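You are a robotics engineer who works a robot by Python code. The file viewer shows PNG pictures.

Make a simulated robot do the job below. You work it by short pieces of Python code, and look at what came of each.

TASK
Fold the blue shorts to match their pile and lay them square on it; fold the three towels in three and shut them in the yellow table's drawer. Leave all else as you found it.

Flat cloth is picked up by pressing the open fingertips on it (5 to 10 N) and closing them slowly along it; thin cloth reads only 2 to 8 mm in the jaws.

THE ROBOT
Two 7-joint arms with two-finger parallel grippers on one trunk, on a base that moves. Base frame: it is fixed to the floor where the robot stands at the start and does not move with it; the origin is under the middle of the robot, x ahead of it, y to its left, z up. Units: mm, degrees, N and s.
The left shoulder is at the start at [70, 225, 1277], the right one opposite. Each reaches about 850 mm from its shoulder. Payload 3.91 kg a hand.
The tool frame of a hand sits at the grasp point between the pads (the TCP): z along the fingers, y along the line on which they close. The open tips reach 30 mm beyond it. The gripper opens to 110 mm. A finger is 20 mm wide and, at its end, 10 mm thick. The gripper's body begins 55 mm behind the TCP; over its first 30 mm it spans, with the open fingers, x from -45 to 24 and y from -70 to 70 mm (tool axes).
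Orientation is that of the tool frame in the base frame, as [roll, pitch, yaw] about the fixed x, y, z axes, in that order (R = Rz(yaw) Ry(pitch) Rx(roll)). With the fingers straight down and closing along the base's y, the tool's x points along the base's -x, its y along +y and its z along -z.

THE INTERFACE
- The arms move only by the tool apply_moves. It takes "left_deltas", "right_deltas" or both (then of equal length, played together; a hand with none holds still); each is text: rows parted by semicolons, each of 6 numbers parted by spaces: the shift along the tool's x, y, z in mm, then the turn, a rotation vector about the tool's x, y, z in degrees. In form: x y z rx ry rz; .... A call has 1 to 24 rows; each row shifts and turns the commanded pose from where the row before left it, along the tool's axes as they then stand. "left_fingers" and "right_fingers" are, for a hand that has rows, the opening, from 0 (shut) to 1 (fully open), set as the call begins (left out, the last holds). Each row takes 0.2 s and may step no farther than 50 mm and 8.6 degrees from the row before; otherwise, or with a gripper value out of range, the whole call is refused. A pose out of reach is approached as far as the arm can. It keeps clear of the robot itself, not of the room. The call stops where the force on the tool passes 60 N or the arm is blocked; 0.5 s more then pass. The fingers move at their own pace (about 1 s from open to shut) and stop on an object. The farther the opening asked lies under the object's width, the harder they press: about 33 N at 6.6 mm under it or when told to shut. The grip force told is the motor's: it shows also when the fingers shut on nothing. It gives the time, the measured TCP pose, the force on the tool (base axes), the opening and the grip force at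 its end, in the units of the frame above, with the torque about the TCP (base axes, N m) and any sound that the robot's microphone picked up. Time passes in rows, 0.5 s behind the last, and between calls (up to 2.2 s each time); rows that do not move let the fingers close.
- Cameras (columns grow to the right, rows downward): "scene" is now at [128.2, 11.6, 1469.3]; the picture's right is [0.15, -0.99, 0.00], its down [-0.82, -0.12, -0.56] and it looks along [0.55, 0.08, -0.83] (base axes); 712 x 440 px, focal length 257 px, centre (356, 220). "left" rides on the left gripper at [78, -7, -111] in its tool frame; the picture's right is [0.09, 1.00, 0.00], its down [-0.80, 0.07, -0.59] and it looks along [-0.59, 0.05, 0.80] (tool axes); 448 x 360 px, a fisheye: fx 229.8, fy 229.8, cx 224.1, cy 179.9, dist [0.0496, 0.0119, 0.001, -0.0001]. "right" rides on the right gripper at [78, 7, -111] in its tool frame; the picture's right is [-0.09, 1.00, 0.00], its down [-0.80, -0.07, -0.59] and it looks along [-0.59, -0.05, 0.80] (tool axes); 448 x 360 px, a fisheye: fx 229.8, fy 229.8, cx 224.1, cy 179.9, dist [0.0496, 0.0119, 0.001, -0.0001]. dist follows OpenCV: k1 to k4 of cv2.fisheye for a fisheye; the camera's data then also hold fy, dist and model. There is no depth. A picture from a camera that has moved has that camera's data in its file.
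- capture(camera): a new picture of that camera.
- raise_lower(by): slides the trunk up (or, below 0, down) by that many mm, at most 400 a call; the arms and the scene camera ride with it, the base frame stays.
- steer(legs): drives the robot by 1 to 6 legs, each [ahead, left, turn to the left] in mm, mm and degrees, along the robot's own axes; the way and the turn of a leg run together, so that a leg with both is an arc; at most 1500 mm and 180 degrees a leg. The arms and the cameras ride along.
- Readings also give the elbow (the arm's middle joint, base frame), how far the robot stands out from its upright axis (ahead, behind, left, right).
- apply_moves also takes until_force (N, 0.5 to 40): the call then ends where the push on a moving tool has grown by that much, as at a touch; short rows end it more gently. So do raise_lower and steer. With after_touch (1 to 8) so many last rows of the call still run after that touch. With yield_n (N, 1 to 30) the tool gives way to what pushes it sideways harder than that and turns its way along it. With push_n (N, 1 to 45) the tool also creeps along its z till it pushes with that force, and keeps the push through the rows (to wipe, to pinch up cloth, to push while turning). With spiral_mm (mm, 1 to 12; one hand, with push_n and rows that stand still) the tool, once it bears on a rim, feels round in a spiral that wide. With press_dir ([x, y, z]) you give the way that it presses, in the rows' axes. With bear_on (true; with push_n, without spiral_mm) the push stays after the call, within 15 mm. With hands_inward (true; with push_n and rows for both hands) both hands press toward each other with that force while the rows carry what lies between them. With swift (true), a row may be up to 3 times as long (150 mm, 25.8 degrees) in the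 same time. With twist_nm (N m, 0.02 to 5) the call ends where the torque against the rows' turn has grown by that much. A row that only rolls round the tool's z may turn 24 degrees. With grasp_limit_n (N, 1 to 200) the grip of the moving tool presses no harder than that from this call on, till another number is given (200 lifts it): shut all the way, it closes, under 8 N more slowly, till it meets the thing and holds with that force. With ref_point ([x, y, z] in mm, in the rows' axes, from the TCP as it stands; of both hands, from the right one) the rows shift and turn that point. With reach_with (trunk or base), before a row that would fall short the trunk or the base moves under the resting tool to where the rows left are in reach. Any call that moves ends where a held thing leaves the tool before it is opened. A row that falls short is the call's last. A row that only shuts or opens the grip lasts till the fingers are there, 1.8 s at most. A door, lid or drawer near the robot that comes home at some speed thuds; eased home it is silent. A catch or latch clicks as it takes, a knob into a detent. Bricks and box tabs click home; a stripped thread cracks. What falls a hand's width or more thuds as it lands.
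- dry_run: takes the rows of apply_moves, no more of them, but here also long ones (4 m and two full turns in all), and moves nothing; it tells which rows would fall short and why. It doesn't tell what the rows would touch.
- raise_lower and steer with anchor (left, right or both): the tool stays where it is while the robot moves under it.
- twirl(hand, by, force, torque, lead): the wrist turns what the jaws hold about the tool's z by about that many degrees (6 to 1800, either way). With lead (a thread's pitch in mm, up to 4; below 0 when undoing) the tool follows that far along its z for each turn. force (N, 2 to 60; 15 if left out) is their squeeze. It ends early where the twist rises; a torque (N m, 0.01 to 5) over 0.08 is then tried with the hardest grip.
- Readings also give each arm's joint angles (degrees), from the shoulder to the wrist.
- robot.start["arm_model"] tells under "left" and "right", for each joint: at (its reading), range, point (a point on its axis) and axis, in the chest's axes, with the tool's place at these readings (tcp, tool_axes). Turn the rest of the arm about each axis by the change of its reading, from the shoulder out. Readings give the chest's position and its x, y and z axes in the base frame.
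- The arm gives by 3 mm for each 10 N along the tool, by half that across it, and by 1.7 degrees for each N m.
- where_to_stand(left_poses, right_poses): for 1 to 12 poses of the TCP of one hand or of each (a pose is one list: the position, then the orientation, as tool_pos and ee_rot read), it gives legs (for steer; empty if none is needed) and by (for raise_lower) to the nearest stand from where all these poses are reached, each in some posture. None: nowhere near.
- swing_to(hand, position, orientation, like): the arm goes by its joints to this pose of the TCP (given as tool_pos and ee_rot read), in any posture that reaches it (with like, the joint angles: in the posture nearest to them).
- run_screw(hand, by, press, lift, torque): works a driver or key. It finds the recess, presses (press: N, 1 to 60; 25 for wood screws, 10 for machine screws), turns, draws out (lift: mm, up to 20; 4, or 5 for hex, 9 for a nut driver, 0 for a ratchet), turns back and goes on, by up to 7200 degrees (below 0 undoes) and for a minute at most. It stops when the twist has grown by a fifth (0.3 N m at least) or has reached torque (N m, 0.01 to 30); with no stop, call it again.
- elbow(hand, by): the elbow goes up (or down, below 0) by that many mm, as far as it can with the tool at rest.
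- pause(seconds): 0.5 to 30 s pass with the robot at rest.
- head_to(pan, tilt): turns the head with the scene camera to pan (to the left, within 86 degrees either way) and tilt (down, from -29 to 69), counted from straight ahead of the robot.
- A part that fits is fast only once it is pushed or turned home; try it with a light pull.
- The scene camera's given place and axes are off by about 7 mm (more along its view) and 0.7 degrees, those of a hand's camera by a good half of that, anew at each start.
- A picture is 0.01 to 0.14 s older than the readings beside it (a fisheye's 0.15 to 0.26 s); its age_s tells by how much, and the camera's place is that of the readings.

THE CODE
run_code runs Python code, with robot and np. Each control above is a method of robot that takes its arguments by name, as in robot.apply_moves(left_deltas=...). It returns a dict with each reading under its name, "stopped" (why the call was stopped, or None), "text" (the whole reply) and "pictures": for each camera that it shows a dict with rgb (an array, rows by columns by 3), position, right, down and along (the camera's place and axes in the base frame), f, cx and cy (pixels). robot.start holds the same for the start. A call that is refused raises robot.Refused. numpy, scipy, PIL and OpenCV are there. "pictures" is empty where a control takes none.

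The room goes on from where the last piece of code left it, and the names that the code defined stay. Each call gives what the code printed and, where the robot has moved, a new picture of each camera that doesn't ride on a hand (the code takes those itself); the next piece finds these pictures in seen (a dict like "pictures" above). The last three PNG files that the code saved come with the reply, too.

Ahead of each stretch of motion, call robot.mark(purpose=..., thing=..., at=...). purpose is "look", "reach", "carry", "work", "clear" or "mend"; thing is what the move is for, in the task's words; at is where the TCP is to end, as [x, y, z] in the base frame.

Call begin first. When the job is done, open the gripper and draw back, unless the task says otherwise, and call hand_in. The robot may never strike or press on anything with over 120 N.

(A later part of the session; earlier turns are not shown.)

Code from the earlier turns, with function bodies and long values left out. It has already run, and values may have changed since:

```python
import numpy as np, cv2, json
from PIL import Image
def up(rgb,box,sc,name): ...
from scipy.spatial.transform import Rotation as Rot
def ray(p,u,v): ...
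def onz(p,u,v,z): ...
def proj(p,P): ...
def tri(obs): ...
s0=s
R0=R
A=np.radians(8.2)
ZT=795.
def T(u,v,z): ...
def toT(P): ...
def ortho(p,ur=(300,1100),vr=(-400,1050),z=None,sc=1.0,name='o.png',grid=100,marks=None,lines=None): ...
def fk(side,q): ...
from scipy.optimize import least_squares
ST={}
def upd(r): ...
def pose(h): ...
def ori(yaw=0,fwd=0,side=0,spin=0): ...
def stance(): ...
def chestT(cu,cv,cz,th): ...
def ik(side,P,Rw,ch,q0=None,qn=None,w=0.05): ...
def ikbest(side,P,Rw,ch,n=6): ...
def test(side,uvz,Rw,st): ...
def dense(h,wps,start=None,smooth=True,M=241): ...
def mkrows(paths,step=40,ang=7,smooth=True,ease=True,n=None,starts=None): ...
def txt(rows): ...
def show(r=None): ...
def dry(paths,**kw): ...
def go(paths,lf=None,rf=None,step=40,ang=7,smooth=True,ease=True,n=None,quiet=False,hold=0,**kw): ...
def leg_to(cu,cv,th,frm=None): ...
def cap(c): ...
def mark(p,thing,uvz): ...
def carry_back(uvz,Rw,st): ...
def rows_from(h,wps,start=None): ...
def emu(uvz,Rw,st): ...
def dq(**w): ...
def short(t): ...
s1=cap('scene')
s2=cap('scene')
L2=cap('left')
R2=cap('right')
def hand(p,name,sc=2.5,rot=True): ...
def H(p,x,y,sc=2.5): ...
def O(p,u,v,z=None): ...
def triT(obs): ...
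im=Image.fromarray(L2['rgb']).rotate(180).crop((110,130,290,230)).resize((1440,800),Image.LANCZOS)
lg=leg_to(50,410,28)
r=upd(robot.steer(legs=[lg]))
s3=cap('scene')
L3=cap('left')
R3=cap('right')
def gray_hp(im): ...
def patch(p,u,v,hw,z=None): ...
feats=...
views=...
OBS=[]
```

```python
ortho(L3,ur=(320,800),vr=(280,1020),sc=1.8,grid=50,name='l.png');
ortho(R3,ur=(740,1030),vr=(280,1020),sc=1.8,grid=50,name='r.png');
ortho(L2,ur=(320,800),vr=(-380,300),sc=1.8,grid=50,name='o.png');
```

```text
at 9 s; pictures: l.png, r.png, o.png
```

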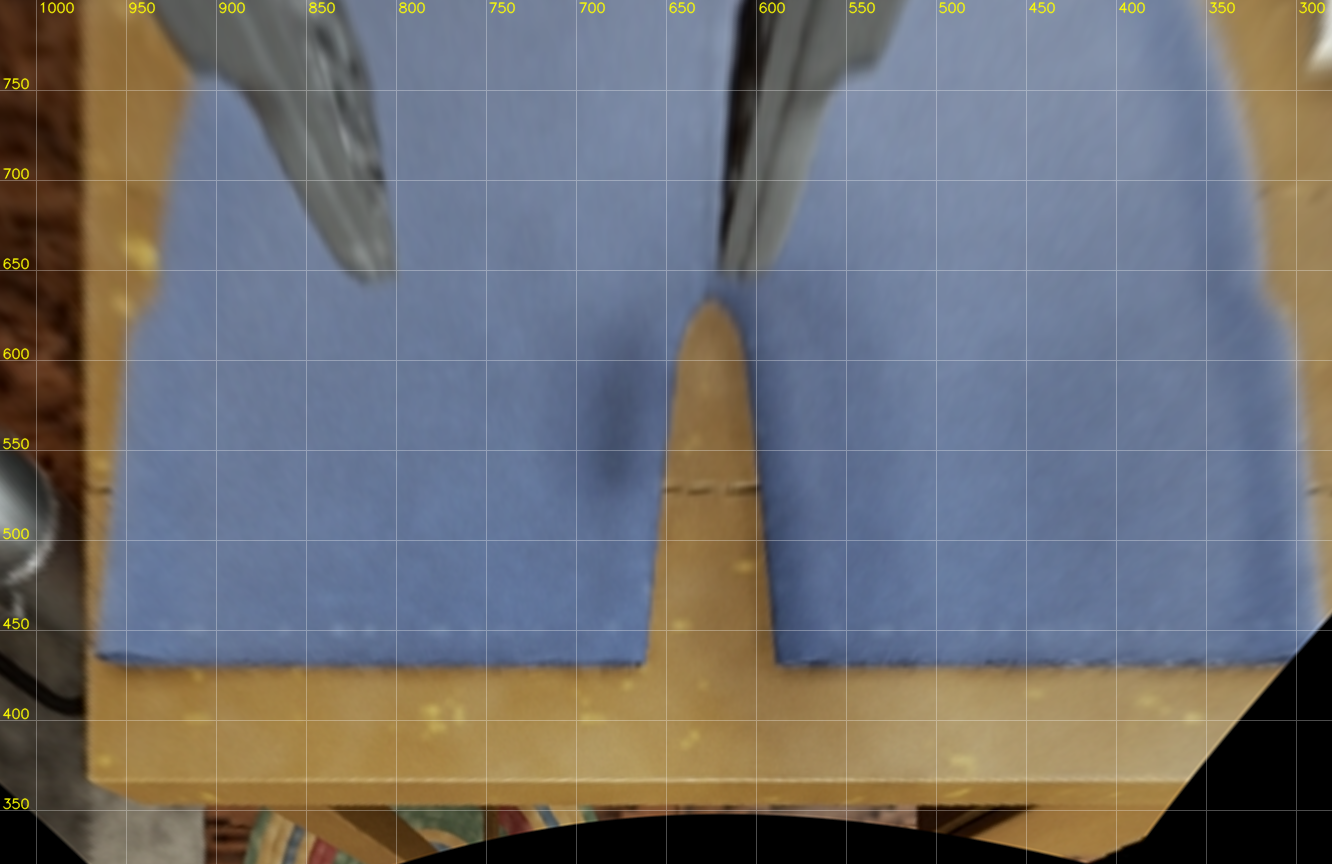

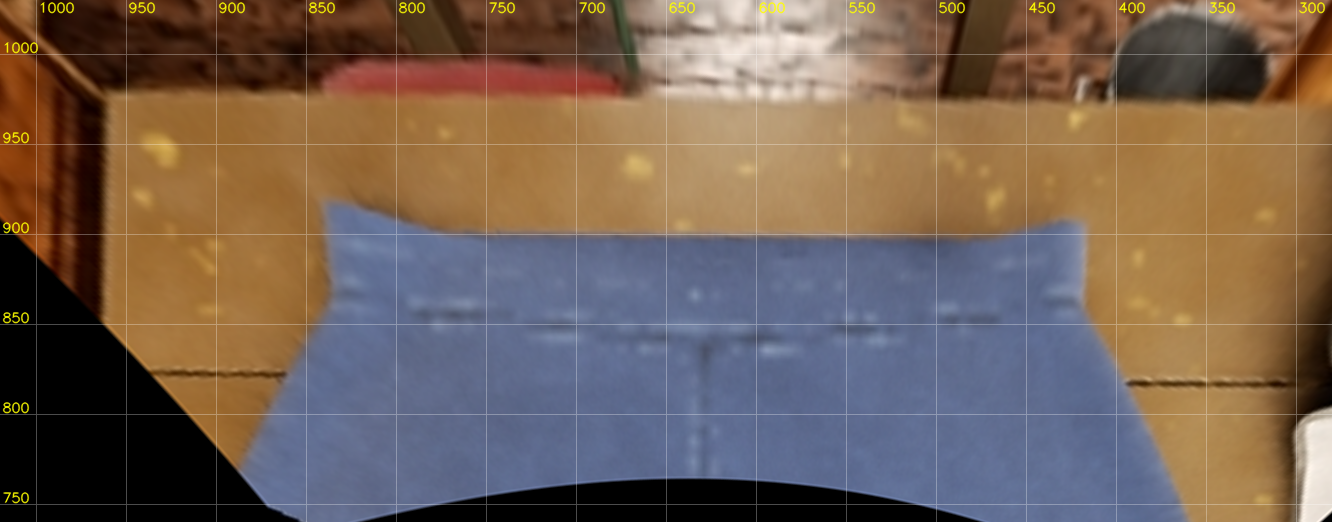

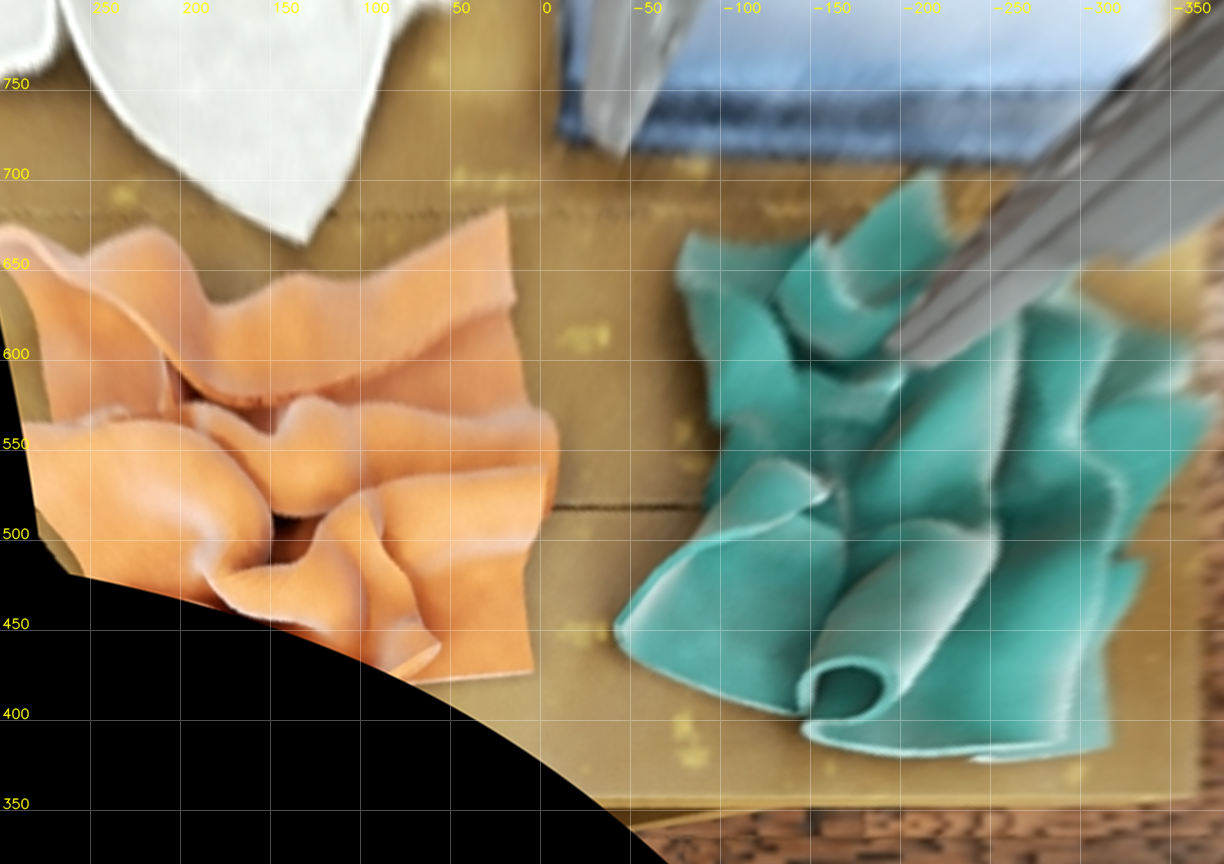

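```python
PK={
's2':dict(NL=(368,985),hLo=(429,978),hLi=(426,682),hRi=(425,611),cr=(618,647),A=(648,957),FL=(997,981),B=(965,952),C=(950,687),wL=(931,854),wR=(919,445),D=(612,-10),E=(684,40),F=(385,-66),oc=(424,20),wc=(651,137),NR=(356,-335),FR=(973,-337)),
's0':dict(FL=(999,984),B=(968,955),hLo=(430,982),hLi=(426,684),hRi=(425,611),cr=(618,648),wL=(938,862),wR=(922,446),D=(613,-12),E=(686,40),oc=(424,18),wc=(654,135),FR=(973,-339)),
's3':dict(FL=(978,962),B=(949,934),wL=(913,831),wR=(904,434),hLo=(424,957),hLi=(421,671),hRi=(419,601),cr=(611,636),wc=(643,133),E=(677,38),A=(640,939)),
'L3':dict(NL=(367.8,971),hLo=(435,966),hLi=(430,661.7),hRi=(430,587.8),cr=(633.3,625.6),A=(658.3,941)),
'R3':dict(FL=(979.4,962.2),B=(946.7,930.6),C=(937.2,665.6),wL=(919.4,841),wR=(908.3,417.2)),
'L2':dict(oc=(426.1,3.9),wc=(664.4,130.6),D=(612.2,-25),E=(699.4,27.8),F=(387.8,-82.2),NR=(359.4,-366.7))}
OB=[]
for nm,d in PK.items():
    p,cam=views[nm]
    for k,(u,v) in d.items(): OB.append((k,p,cam,proj(p,T(u,v,795.))))
OB.append(('FR',R2,'right',np.array(H(R2,383,593)[1:])));OB.append(('NR',R0,'right',np.array([21.5,237.])))
keys=sorted({o[0] for o in OB})
DZ=dict(hLo=3,hLi=1,hRi=1,cr=3,wL=None,wR=None,oc=2,wc=2)
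def corr(p,x):
    q=dict(p); M=np.array([p['right'],p['down'],p['along']]).T
    q['position']=np.array(p['position'])+M@x[:3]
    M2=M@Rot.from_rotvec(np.radians(x[3:])).as_matrix()
    q['right'],q['down'],q['along']=M2.T; return q
CI={'scene':0,'left':1,'right':2}
def solve(OB,keys,zprior=None):
    def f(x):
        zt=x[18];P=x[19:].reshape(-1,3);res=[]
        for k,p,cam,px in OB:
            res+=list((proj(corr(p,x[6*CI[cam]:6*CI[cam]+6]),T(*P[keys.index(k)]))-px)/0.6)
        for i,k in enumerate(keys):
            dz=DZ.get(k,0)
            res.append((P[i,2]-zt-(10 if dz is None else dz))/(10 if dz is None else 1))
        res+=list(x[:6]/np.array([4,4,7,.5,.5,.5]))+list(x[6:18]/np.array([2.5,2.5,4,.3,.3,.3]*2))
        if zprior: res.append((zt-zprior[0])/zprior[1])
        return np.array(res)
    P0=[]
    for k in keys:
        o=[o for o in OB if o[0]==k][0]; P0.append(toT(onz(o[1],*o[3],800)))
    so=least_squares(f,np.r_[np.zeros(18),800,np.ravel(P0)],loss='soft_l1')
    print('rms',np.sqrt(np.mean(so.fun**2)),'z',so.x[18]);print(so.x[:18].reshape(3,6).round(2))
    return so.x
X=solve(OB,keys)
for k,P in zip(keys,X[19:].reshape(-1,3)): print(k,P.round(1))
```

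```text
rms 0.6090599976169775 z 806.4987843913859
[[-0.97  1.85 -3.49 -0.1   0.51 -0.2 ]
 [-0.47 -2.8  -2.93  0.14 -0.35  0.1 ]
 [ 0.27  3.94 -1.34 -0.22 -0.23 -0.15]]
A [632.7 923.7 806.6]
B [939.7 918.8 806.5]
C [929.4 661.5 806.7]
D [594.8 -18.8 806.3]
E [672.8  31.4 806.8]
F [378.6 -71.8 806.4]
FL [970.2 947.4 806.6]
FR [ 957.  -343.2  806.4]
NL [358.7 953.8 806.4]
NR [ 349.1 -339.6  806.3]
cr [603.4 625.  809.1]
hLi [415.5 660.3 807.3]
hLo [418.3 943.5 809.9]
hRi [414.8 590.5 807.4]
oc [414.5  10.9 808.7]
wL [894.1 813.2 821.4]
wR [892.8 424.6 814. ]
wc [638.3 127.4 808.7]
at 9 s; pictures: none, as the robot has not moved
```

```python
Aold=A
PW={k:T(*P) for k,P in zip(keys,X[19:].reshape(-1,3))}
A=np.radians(7.67);ZT=806.
U=np.array([np.cos(A),np.sin(A),0]);V=np.array([-np.sin(A),np.cos(A),0]);RT=Rot.from_euler('z',A)
CAL={c:X[6*i:6*i+6].copy() for c,i in CI.items()}
def cap(c):
    raw=robot.capture(camera=c)['pictures'][c]; q=corr(raw,CAL[c]); q['raw']=raw; return q
for k,P in PW.items(): print(k,toT(P).round(1))
s2c=corr(s2,CAL['scene']);s3c=corr(s3,CAL['scene']);L2c=corr(L2,CAL['left']);R2c=corr(R2,CAL['right']);L3c=corr(L3,CAL['left']);R3c=corr(R3,CAL['right']);s0c=corr(s0,CAL['scene']);s1c=corr(s1,CAL['scene'])
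def Oold(p,u,v):
    P=np.array([u*np.cos(Aold)-v*np.sin(Aold),u*np.sin(Aold)+v*np.cos(Aold),795.]); return proj(p,P)
print('waist R',triT([H(R2c,178,647),(s2c,*Oold(s2,988,-183))]))
print('hem R',triT([H(R2c,345,650),(s2c,*Oold(s2,912,-283))]))
print('waist L',triT([H(L2c,324,406),(s2c,*Oold(s2,990,15))]))
print('near L top',triT([H(L2c,395,500),(s2c,*Oold(s2,712,8))]),'bottom',triT([H(L2c,399,525),(s2c,*Oold(s2,700,8))]))
ortho(s1c,ur=(330,1000),vr=(280,1000),z=809,sc=1.6,grid=50,name='a.png');
ortho(s0c,ur=(620,1000),vr=(-360,60),z=826,sc=2.5,grid=50,name='o.png');
```

```text
A [624.1 929.5 806.6]
B [931.2 927.5 806.5]
C [923.2 670.1 806.7]
D [594.9 -13.3 806.3]
E [672.5  37.7 806.8]
F [379.3 -68.3 806.4]
FL [961.4 956.3 806.6]
FR [ 960.2 -334.3  806.4]
NL [349.8 957.1 806.4]
NR [ 352.2 -336.3  806.3]
cr [597.6 630.5 809.1]
hLi [409.4 664.1 807.3]
hLo [409.5 947.3 809.9]
hRi [409.3 594.3 807.4]
oc [414.4  14.8 808.7]
wL [886.5 821.5 821.4]
wR [888.8 432.8 814. ]
wc [637.1 133.3 808.7]
waist R (array([ 953. , -175.7,  826.3]), [0.2, 0.2])
hem R (array([ 892.4, -277.8,  815.9]), [1.1, 1.1])
waist L (array([945.2,  14.9, 832.4]), [0.2, 0.2])
near L top (array([673.6,   7.7, 843.4]), [1.9, 1.9]) bottom (array([678.7,   6.7, 819.4]), [0.4, 0.4])
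at 9 s; pictures: a.png, o.png
```

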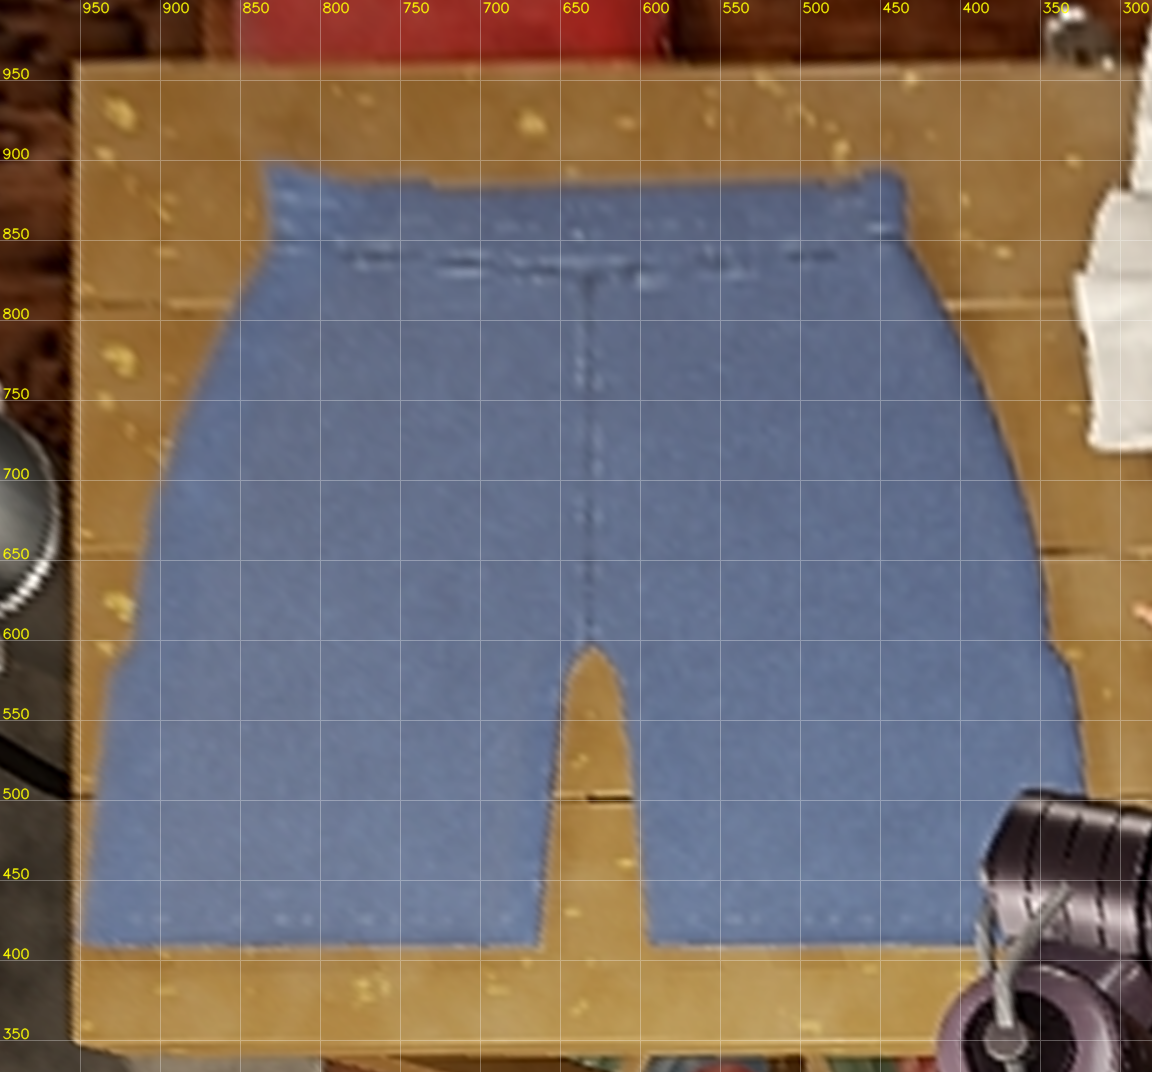

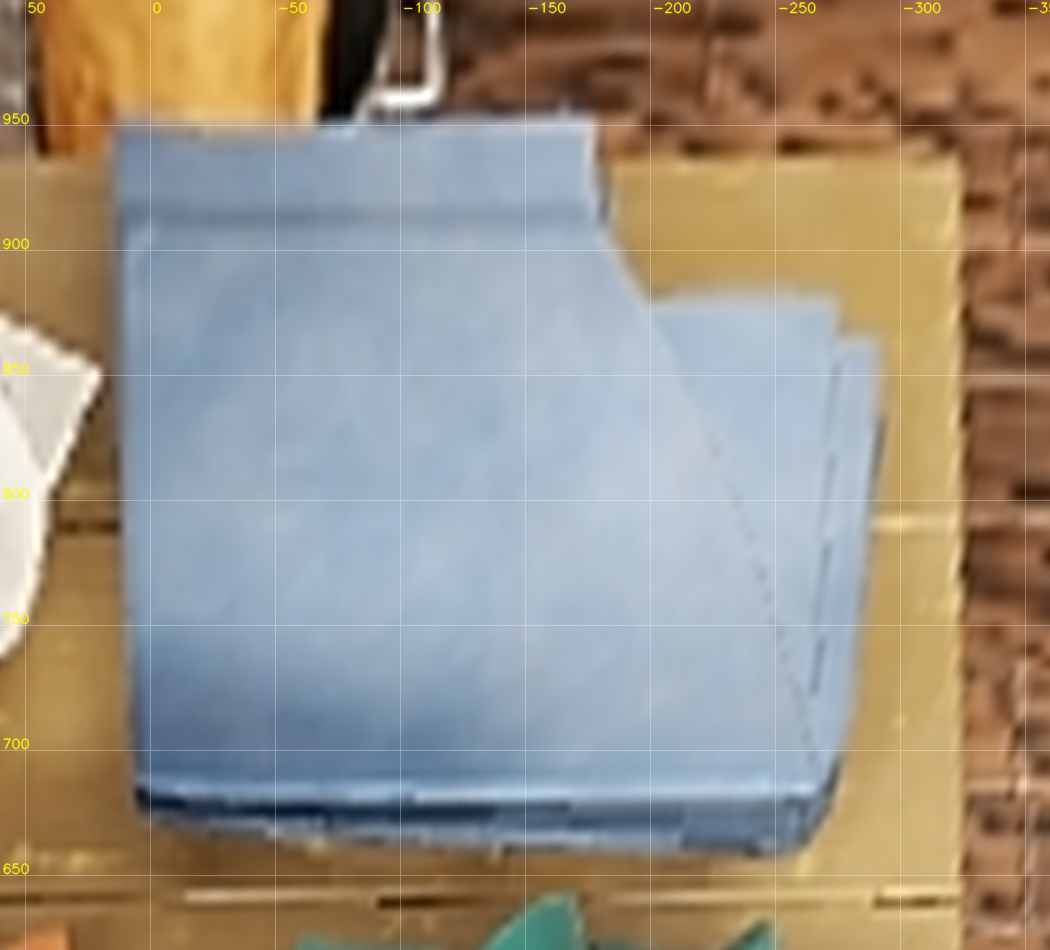

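```python
def tcp_for(C,Rw):
    """TCP (table axes) that puts the lowest fingertip edge at C"""
    m=RT.inv()*Rw; z=m.apply([0,0,1]); x=m.apply([1,0,0])
    sx=-np.sign(x[2]) if abs(x[2])>0.05 else 0
    return tuple(np.array(C,float)-30*z-10*sx*x)
Rf=ori(fwd=32)
def W(u,v,h,Rw=None): 
    Rw=Rf if Rw is None else Rw
    return (tcp_for((u,v,ZT+h),Rw),Rw)
show()
for cu,cv,cz,th in [(118,640,1270,28),(118,640,1300,28),(100,630,1290,28),(118,620,1290,24),(118,600,1290,28),(118,600,1290,32)]:
    a=(cu,cv,cz,th);b=(cu,cv-170,cz,th);c_=(cu,cv-330,cz,th)
    wl=[emu(*W(445,916,40),a),emu(*W(445,916,2),a),emu(*W(445,840,100),a),emu(*W(445,735,185),a),emu(*W(445,565,185),(cu,cv-250,cz,th)),emu(*W(445,565,185),c_),emu(*W(445,460,100),c_),emu(*W(445,376,10),c_),emu(*W(445,320,40),c_)]
    wr=[emu(*W(858,798,40),a),emu(*W(858,798,2),a),emu(*W(858,770,55),a),emu(*W(858,735,105),a),emu(*W(858,565,105),(cu,cv-250,cz,th)),emu(*W(858,565,105),c_),emu(*W(858,525,55),c_),emu(*W(858,494,10),c_),emu(*W(858,440,40),c_)]
    print(a,short(dq(left=wl,right=wr)['text']))
```

```text
left [354.4 687.9 991.3] z [ 0.5   0.01 -0.87] y [-0.01  1.    0.  ] F [ 1.5  0.4 -1.1] w 54.7 g 0.0 q [-21, 3, -14, 122, -15, -70, 1] el [ -92.  612. 1112.]
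right [755.1 577.8 991.8] z [ 0.57  0.01 -0.82] y [-0.01  1.    0.  ] F [ 0.4 -0.4 -1.1] w 55.2 g 0.0 q [71, 18, -90, 49, -50, -38, 138] el [ 486.  314. 1302.]
chest [  44.4  415.9 1397.6] th 28.6 t 9.4
(118, 640, 1270, 28) left hand would fall short: row 5, 6 (row 5: the arm would meet the robot's body; short by 5.0 mm and 0.0 degrees; another posture of the arm reaches the last pose)
(118, 640, 1300, 28) every row is in reach
(100, 630, 1290, 28) right hand would fall short: row 6, 7, 8 (row 6: the arm is stretched; short by 21.0 mm and 0.0 degrees; another posture of the arm reaches the last pose)
(118, 620, 1290, 24) right hand would fall short: row 2, 6, 7, 8 (row 2: the arm is stretched; short by 4.0 mm and 0.0 degrees; another posture of the arm reaches the last pose)
(118, 600, 1290, 28) right hand would fall short: row 6, 7, 8 (row 6: the arm is stretched; short by 31.0 mm and 0.0 degrees; another posture of the arm reaches the last pose)
(118, 600, 1290, 32) right hand would fall short: row 6 (row 6: the arm is stretched; short by 9.0 mm and 0.0 degrees; another posture of the arm reaches the last pose)
at 9 s; pictures: scene
```

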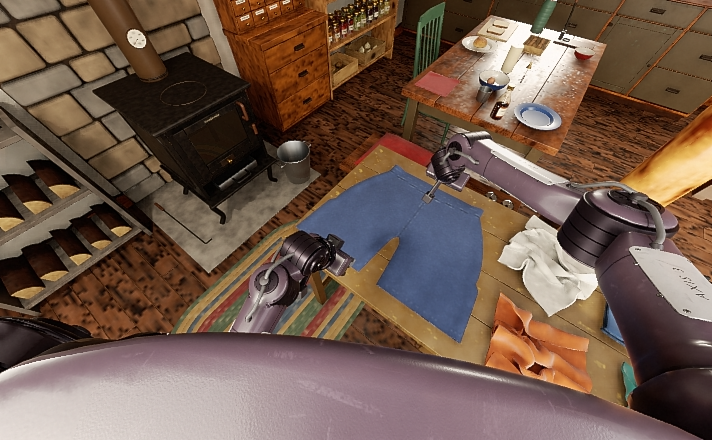

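```python
r=upd(robot.steer(legs=[leg_to(122,640,28)]));show(r)
r=upd(robot.raise_lower(by=-100));show(r)
go({'left':[W(445,914,22)],'right':[W(858,797,28)]},lf=46/110,rf=46/110,step=25)
s4=cap('scene');L4=cap('left');R4=cap('right')
hand(L4,'l.png');hand(R4,'r.png')
ortho(s4,ur=(330,1000),vr=(280,1000),z=809,sc=1.4,grid=50,name='o.png',marks=[(445,914),(858,797)]);
```

```text
left [436.3 906.1 991.5] z [ 0.5   0.01 -0.87] y [-0.    1.    0.01] F [ 0.5  0.7 -0.4] w 54.7 g 0.1 q [-22, 1, -10, 122, -18, -70, 0] el [ -10.  825. 1112.]
right [835.8 792.9 992.2] z [ 0.57  0.   -0.82] y [-0.  1.  0.] F [-0.8 -0.1 -2. ] w 55.2 g 0.0 q [71, 17, -90, 47, -50, -38, 137] el [ 560.  543. 1301.]
chest [ 127.2  626.5 1398.8] th 28.0 t 11.7
left [433.4 906.5 891.8] z [ 0.5   0.01 -0.87] y [-0.    1.    0.01] F [ 2.3  0.9 -0.3] w 54.7 g 0.0 q [-22, 1, -10, 122, -19, -70, 1] el [ -11.  825. 1012.]
right [834.5 793.  893.7] z [ 0.58  0.   -0.82] y [-0.  1.  0.] F [ 0.3  0.4 -1.1] w 55.2 g 0.1 q [71, 17, -90, 48, -50, -38, 138] el [ 561.  542. 1202.]
chest [ 125.1  627.2 1298.4] th 28.0 t 13.5
left [436.8 916.2 857.5] z [ 0.53 -0.01 -0.85] y [ 0.  1. -0.] F [ 0.1  0.6 -0.3] w 45.8 g 0.0 q [-22, 2, -8, 116, -21, -62, 1] el [ -13.  830. 1012.]
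right [850.8 798.1 863.9] z [ 0.53  0.   -0.85] y [-0.  1.  0.] F [-0.7 -0.9 -0.1] w 46.2 g 0.1 q [69, 8, -89, 29, -46, -31, 129] el [ 544.  583. 1190.]
chest [ 125.3  627.8 1298.4] th 28.0 t 15.4
left joints allow a turn about the tool's z of: [290.0, -20.0] | right joints allow a turn about the tool's z of: [190.0, -340.0]
at 15 s; pictures: scene, l.png, r.png, o.png
```

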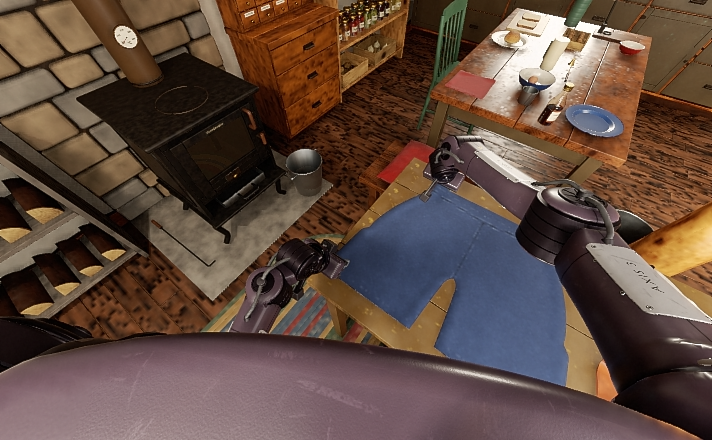

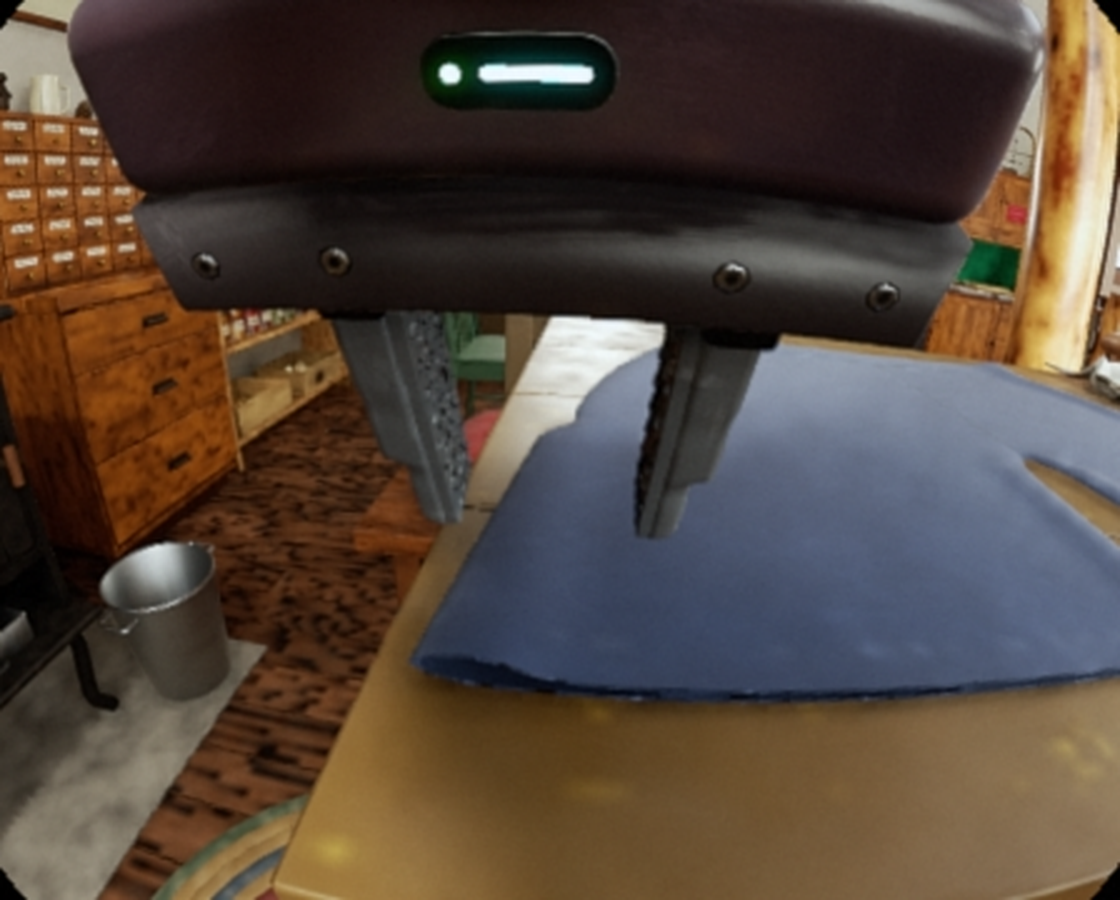

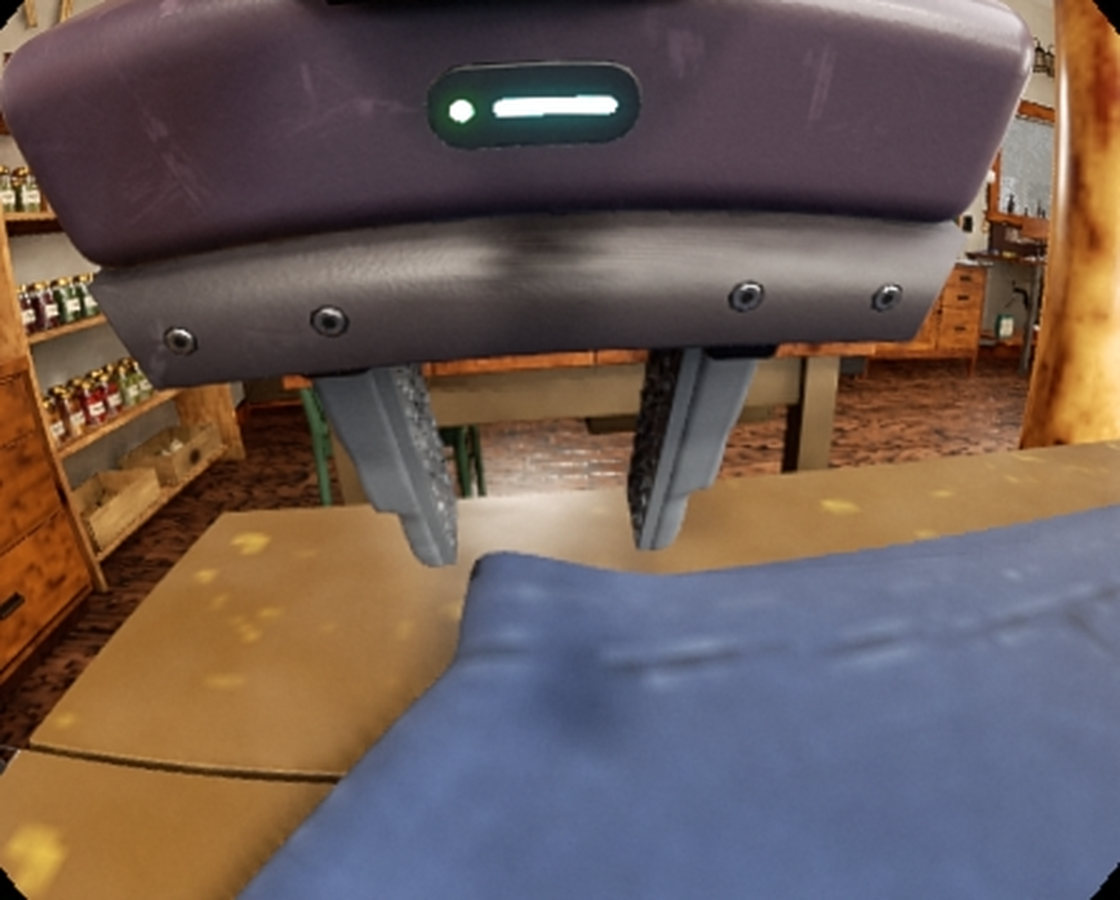

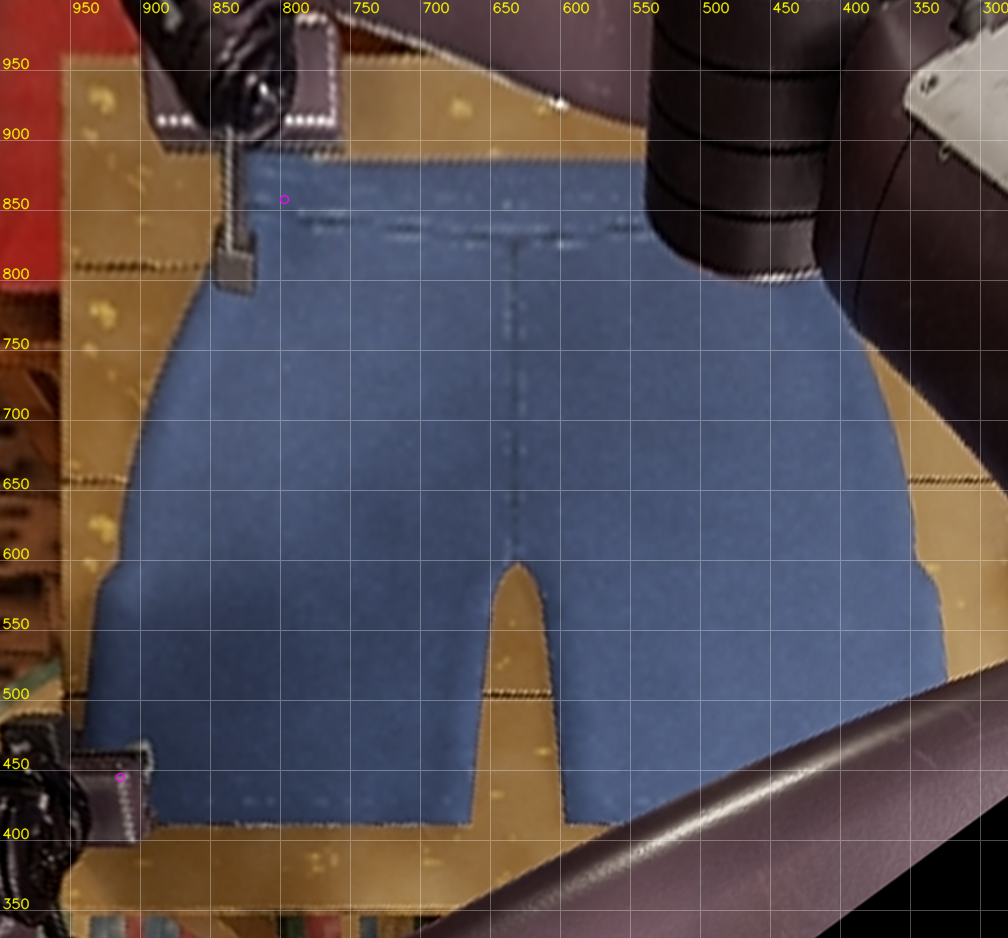

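```python
def land(p,h,z,name,shift=(0,0),w=None,sc=2.5,pts=None):
    P,Rr=pose(h); w=ST[h+'_grip_width'] if w is None else w
    im=np.array(Image.fromarray(p['rgb']).resize((int(448*sc),int(360*sc)),Image.LANCZOS))
    for sg in(-1,1):
        q=np.array([P+Rr.apply([x,sg*y,30]) for x,y in[(-10,w/2),(10,w/2),(10,w/2+10),(-10,w/2+10)]])
        cv2.polylines(im,[(proj(p,q)*sc).astype(np.int32)],True,(0,255,0),1,cv2.LINE_AA)
        q=q+T(shift[0],shift[1],0); q[:,2]=z
        cv2.polylines(im,[(proj(p,q)*sc).astype(np.int32)],True,(255,0,0),1,cv2.LINE_AA)
    if pts is not None:
        for a in pts: cv2.circle(im,tuple((proj(p,T(*a))*sc).astype(int).tolist()),4,(255,0,255),1,cv2.LINE_AA)
    Image.fromarray(im).rotate(180).save(name)
land(L4,'left',810,'l.png');land(R4,'right',812,'r.png')
print(triT([H(L4,412,663),(L3c,*Oold(L3,435,966))]))
print(triT([H(R4,480,556),(R3c,*Oold(R3,919.4,841))]))
```

```text
(array([409.6, 947.3, 810.4]), [0.5, 0.5])
(array([887. , 823.5, 821.6]), [0.3, 0.3])
at 15 s; pictures: l.png, r.png
```

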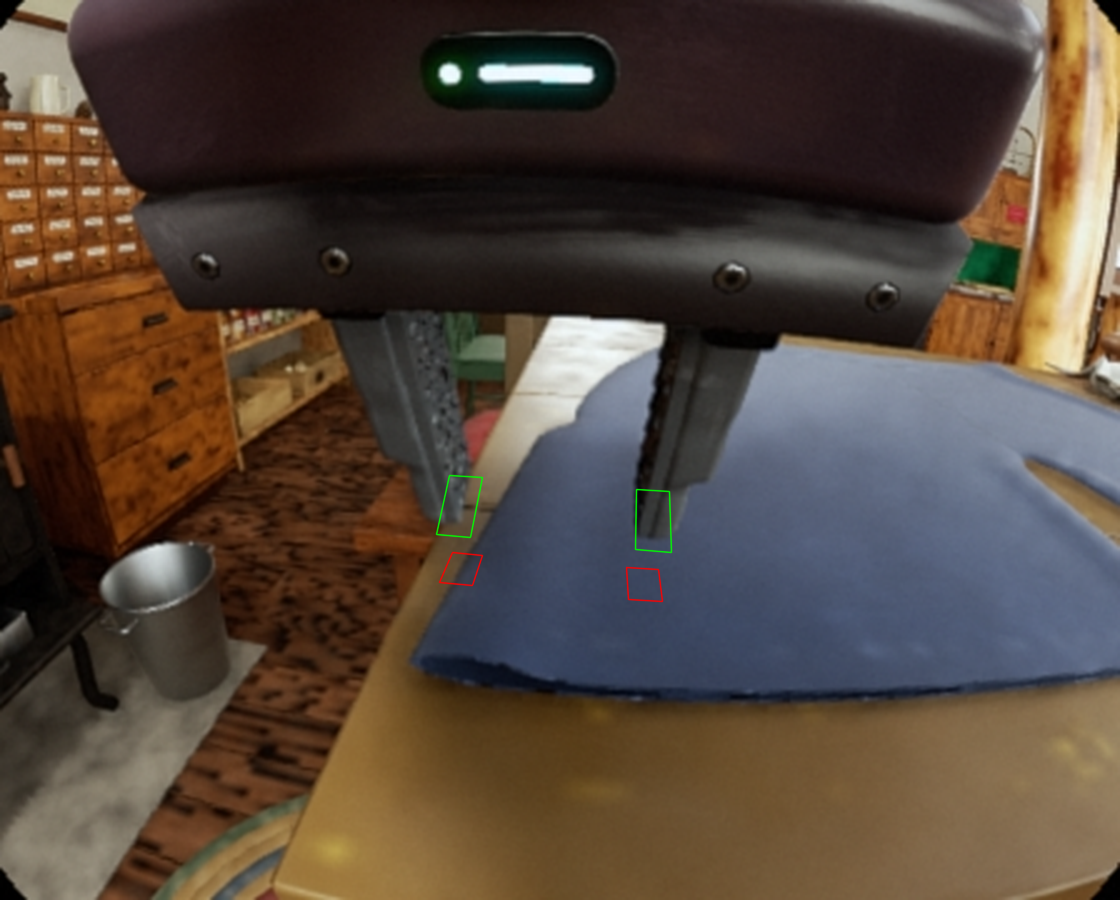

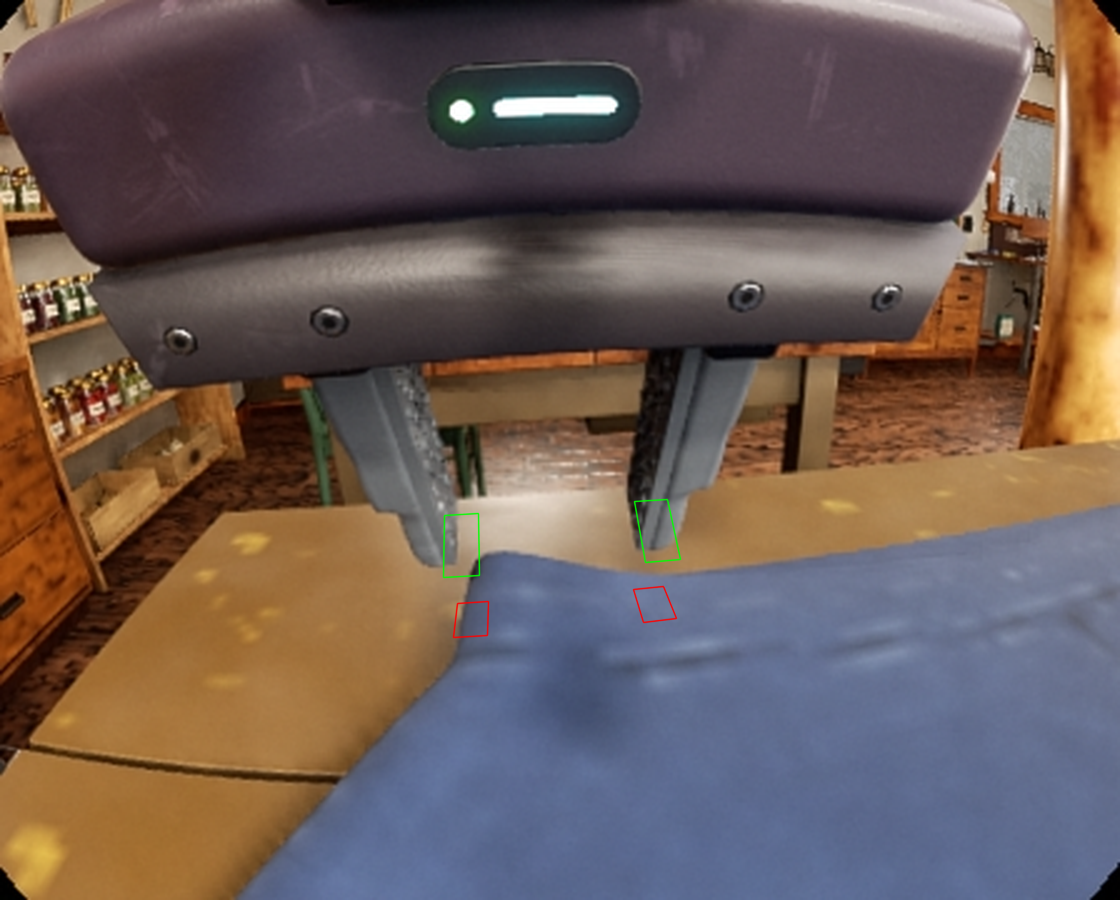

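```python
def downdir(h): return [round(float(x),3) for x in pose(h)[1].inv().apply([0,0,-1])]
def still(hs,n): return {h+'_deltas':txt(np.zeros((n,6))) for h in hs}
def tip(h):
    P,Rr=pose(h); x=Rr.apply([1,0,0]); sx=-np.sign(x[2]) if abs(x[2])>0.05 else 0
    return toT(P+Rr.apply([10*sx,0,30]))
mark('reach','blue shorts',W(445,908,2)[0])
go({'left':[W(445,908,7)],'right':[W(858,794,7)]},step=10)
r=upd(robot.apply_moves(**still(['left','right'],6),push_n=7,press_dir=downdir('left')));show(r);print(tip('left'),tip('right'))
```

```text
left [438.1 907.7 844.2] z [ 0.53  0.01 -0.85] y [-0.01  1.    0.  ] F [1.  1.4 0.6] w 45.8 g 0.1 q [-22, 5, -13, 114, -15, -59, 1] el [ -21.  843. 1013.]
right [850.6 794.1 843.7] z [ 0.53  0.   -0.85] y [-0.  1.  0.] F [ 0.2 -0.1 -0.7] w 46.2 g 0.0 q [67, 6, -89, 25, -43, -29, 126] el [ 536.  589. 1180.]
chest [ 125.3  627.5 1298.4] th 28.0 t 16.6
left joints allow a turn about the tool's z of: [300.0, -30.0] | right joints allow a turn about the tool's z of: [210.0, -340.0]
left [437.2 907.5 832.7] z [ 0.54  0.   -0.84] y [-0.  1.  0.] F [2.  1.  6.8] w 45.8 g 0.0 q [-22, 6, -13, 112, -14, -57, 1] el [ -20.  846. 1013.]
right [850.7 793.8 833.2] z [ 0.54  0.   -0.84] y [0. 1. 0.] F [ 0.1 -1.1  6.1] w 46.2 g 0.4 q [66, 4, -89, 19, -40, -28, 123] el [ 526.  602. 1174.]
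chest [ 123.1  626.9 1298.6] th 28.0 t 18.1
left joints allow a turn about the tool's z of: [290.0, -30.0] | right joints allow a turn about the tool's z of: [290.0, -340.0]
[444.91315628 907.58533585 802.02541469] [858.28414001 793.81040473 802.51193286]
at 18 s; pictures: scene
```

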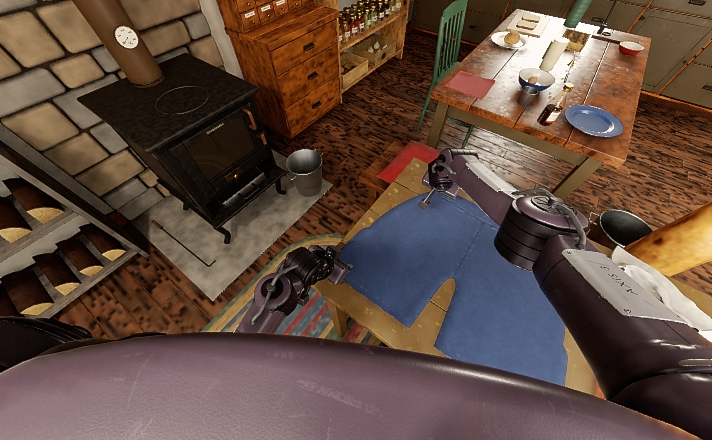

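```python
mark('work','blue shorts',W(445,908,0)[0])
r=upd(robot.apply_moves(**still(['left','right'],9),left_fingers=0,right_fingers=0,push_n=7,press_dir=downdir('left'),grasp_limit_n=7.5));show(r);print(tip('left'),tip('right'))
def both():
    global Lp,Rp,Sp
    Lp=cap('left');Rp=cap('right');Sp=cap('scene')
    im=Image.new('RGB',(1792,720))
    for i,p in enumerate((Lp,Rp)): im.paste(Image.fromarray(p['rgb']).resize((896,720),Image.LANCZOS).rotate(180),(896*i,0))
    im.save('h.png')
both()
```

```text
left [438.8 907.2 832.7] z [ 0.54  0.   -0.84] y [-0.  1.  0.] F [ 1.3 -0.9  7.3] w 11.7 g 6.6 q [-22, 5, -13, 112, -14, -57, 1] el [ -19.  847. 1012.]
right [849.9 794.3 833.3] z [ 0.53 -0.   -0.85] y [0. 1. 0.] F [-1.3 -0.1  5.9] w 12.2 g 5.1 q [66, 3, -89, 19, -40, -28, 123] el [ 525.  604. 1174.]
chest [ 123.   626.7 1298.5] th 28.0 t 23.3
left joints allow a turn about the tool's z of: [290.0, -30.0] | right joints allow a turn about the tool's z of: [290.0, -340.0]
[446.49903388 907.3194288  802.02529908] [857.43747697 794.26137093 802.58544226]
at 23 s; pictures: scene, h.png
```

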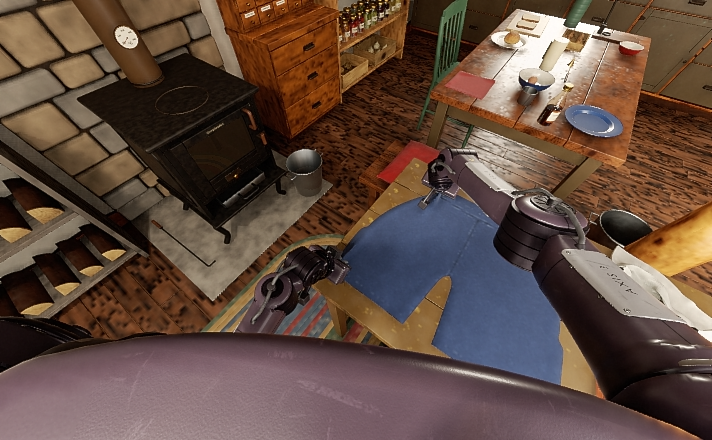

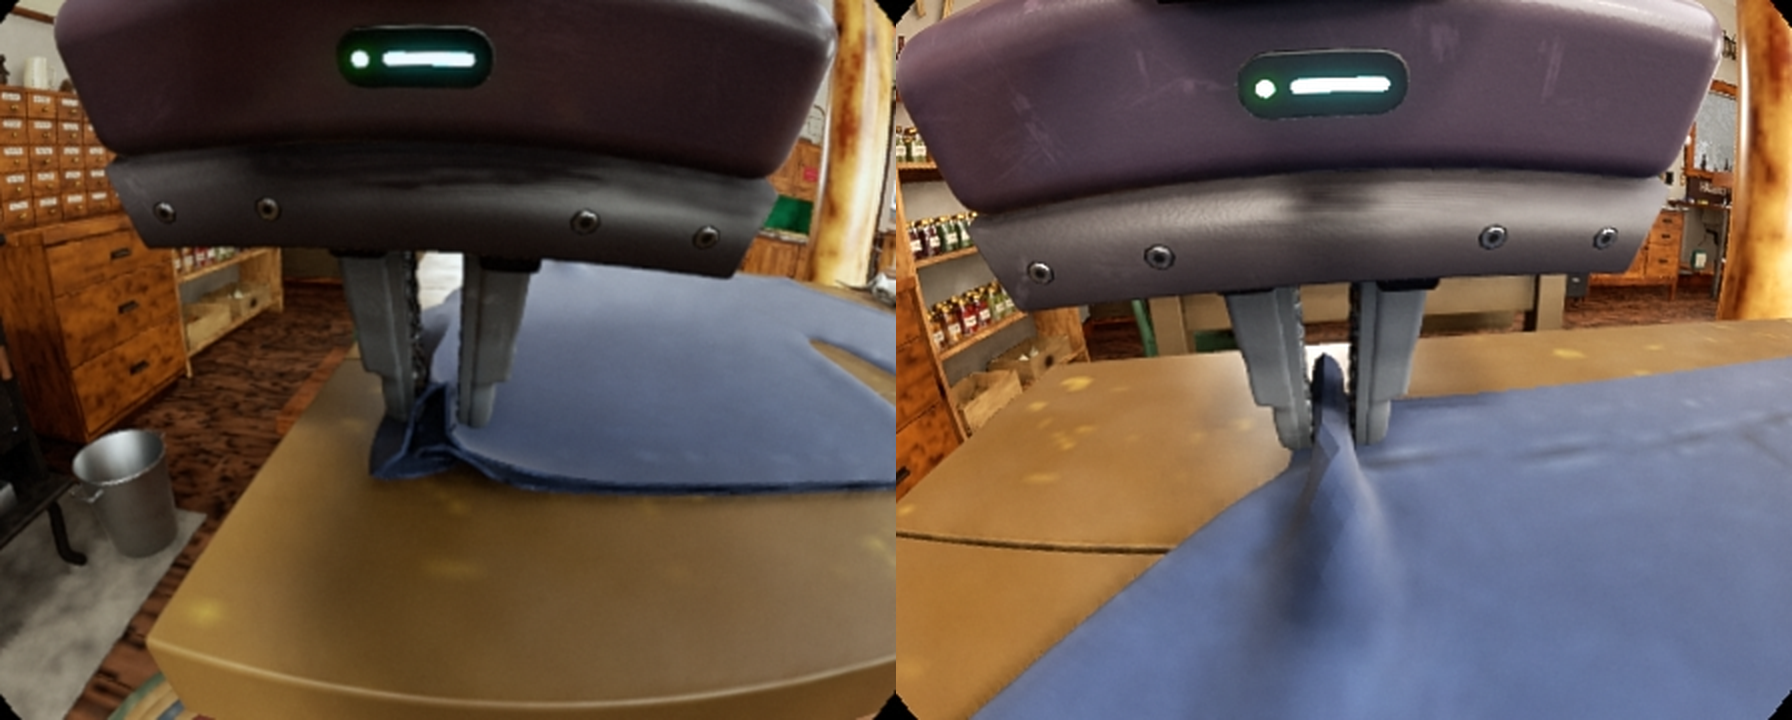

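```python
r=upd(robot.apply_moves(**still(['left','right'],2),left_fingers=0,right_fingers=0,grasp_limit_n=30));show(r);print(tip('left'),tip('right'))
both()
ortho(Sp,ur=(330,1000),vr=(280,1000),z=809,sc=1.4,grid=50,name='o.png');
```

```text
left [438.9 907.1 832.7] z [ 0.54  0.   -0.84] y [-0.  1. -0.] F [ 1.5 -1.7  7.7] w 4.8 g 10.4 q [-22, 5, -13, 112, -15, -57, 1] el [ -18.  845. 1012.]
right [849.7 795.1 833.5] z [ 0.53  0.   -0.85] y [0. 1. 0.] F [-1.3 -0.   6.9] w 5.1 g 33.0 q [66, 3, -89, 19, -40, -28, 124] el [ 526.  602. 1174.]
chest [ 123.1  626.7 1298.4] th 28.0 t 24.4
left joints allow a turn about the tool's z of: [290.0, -30.0] | right joints allow a turn about the tool's z of: [290.0, -340.0]
[446.63860461 907.11588534 802.03875873] [857.30074895 795.2380411  802.79896911]
at 24 s; pictures: scene, h.png, o.png
```

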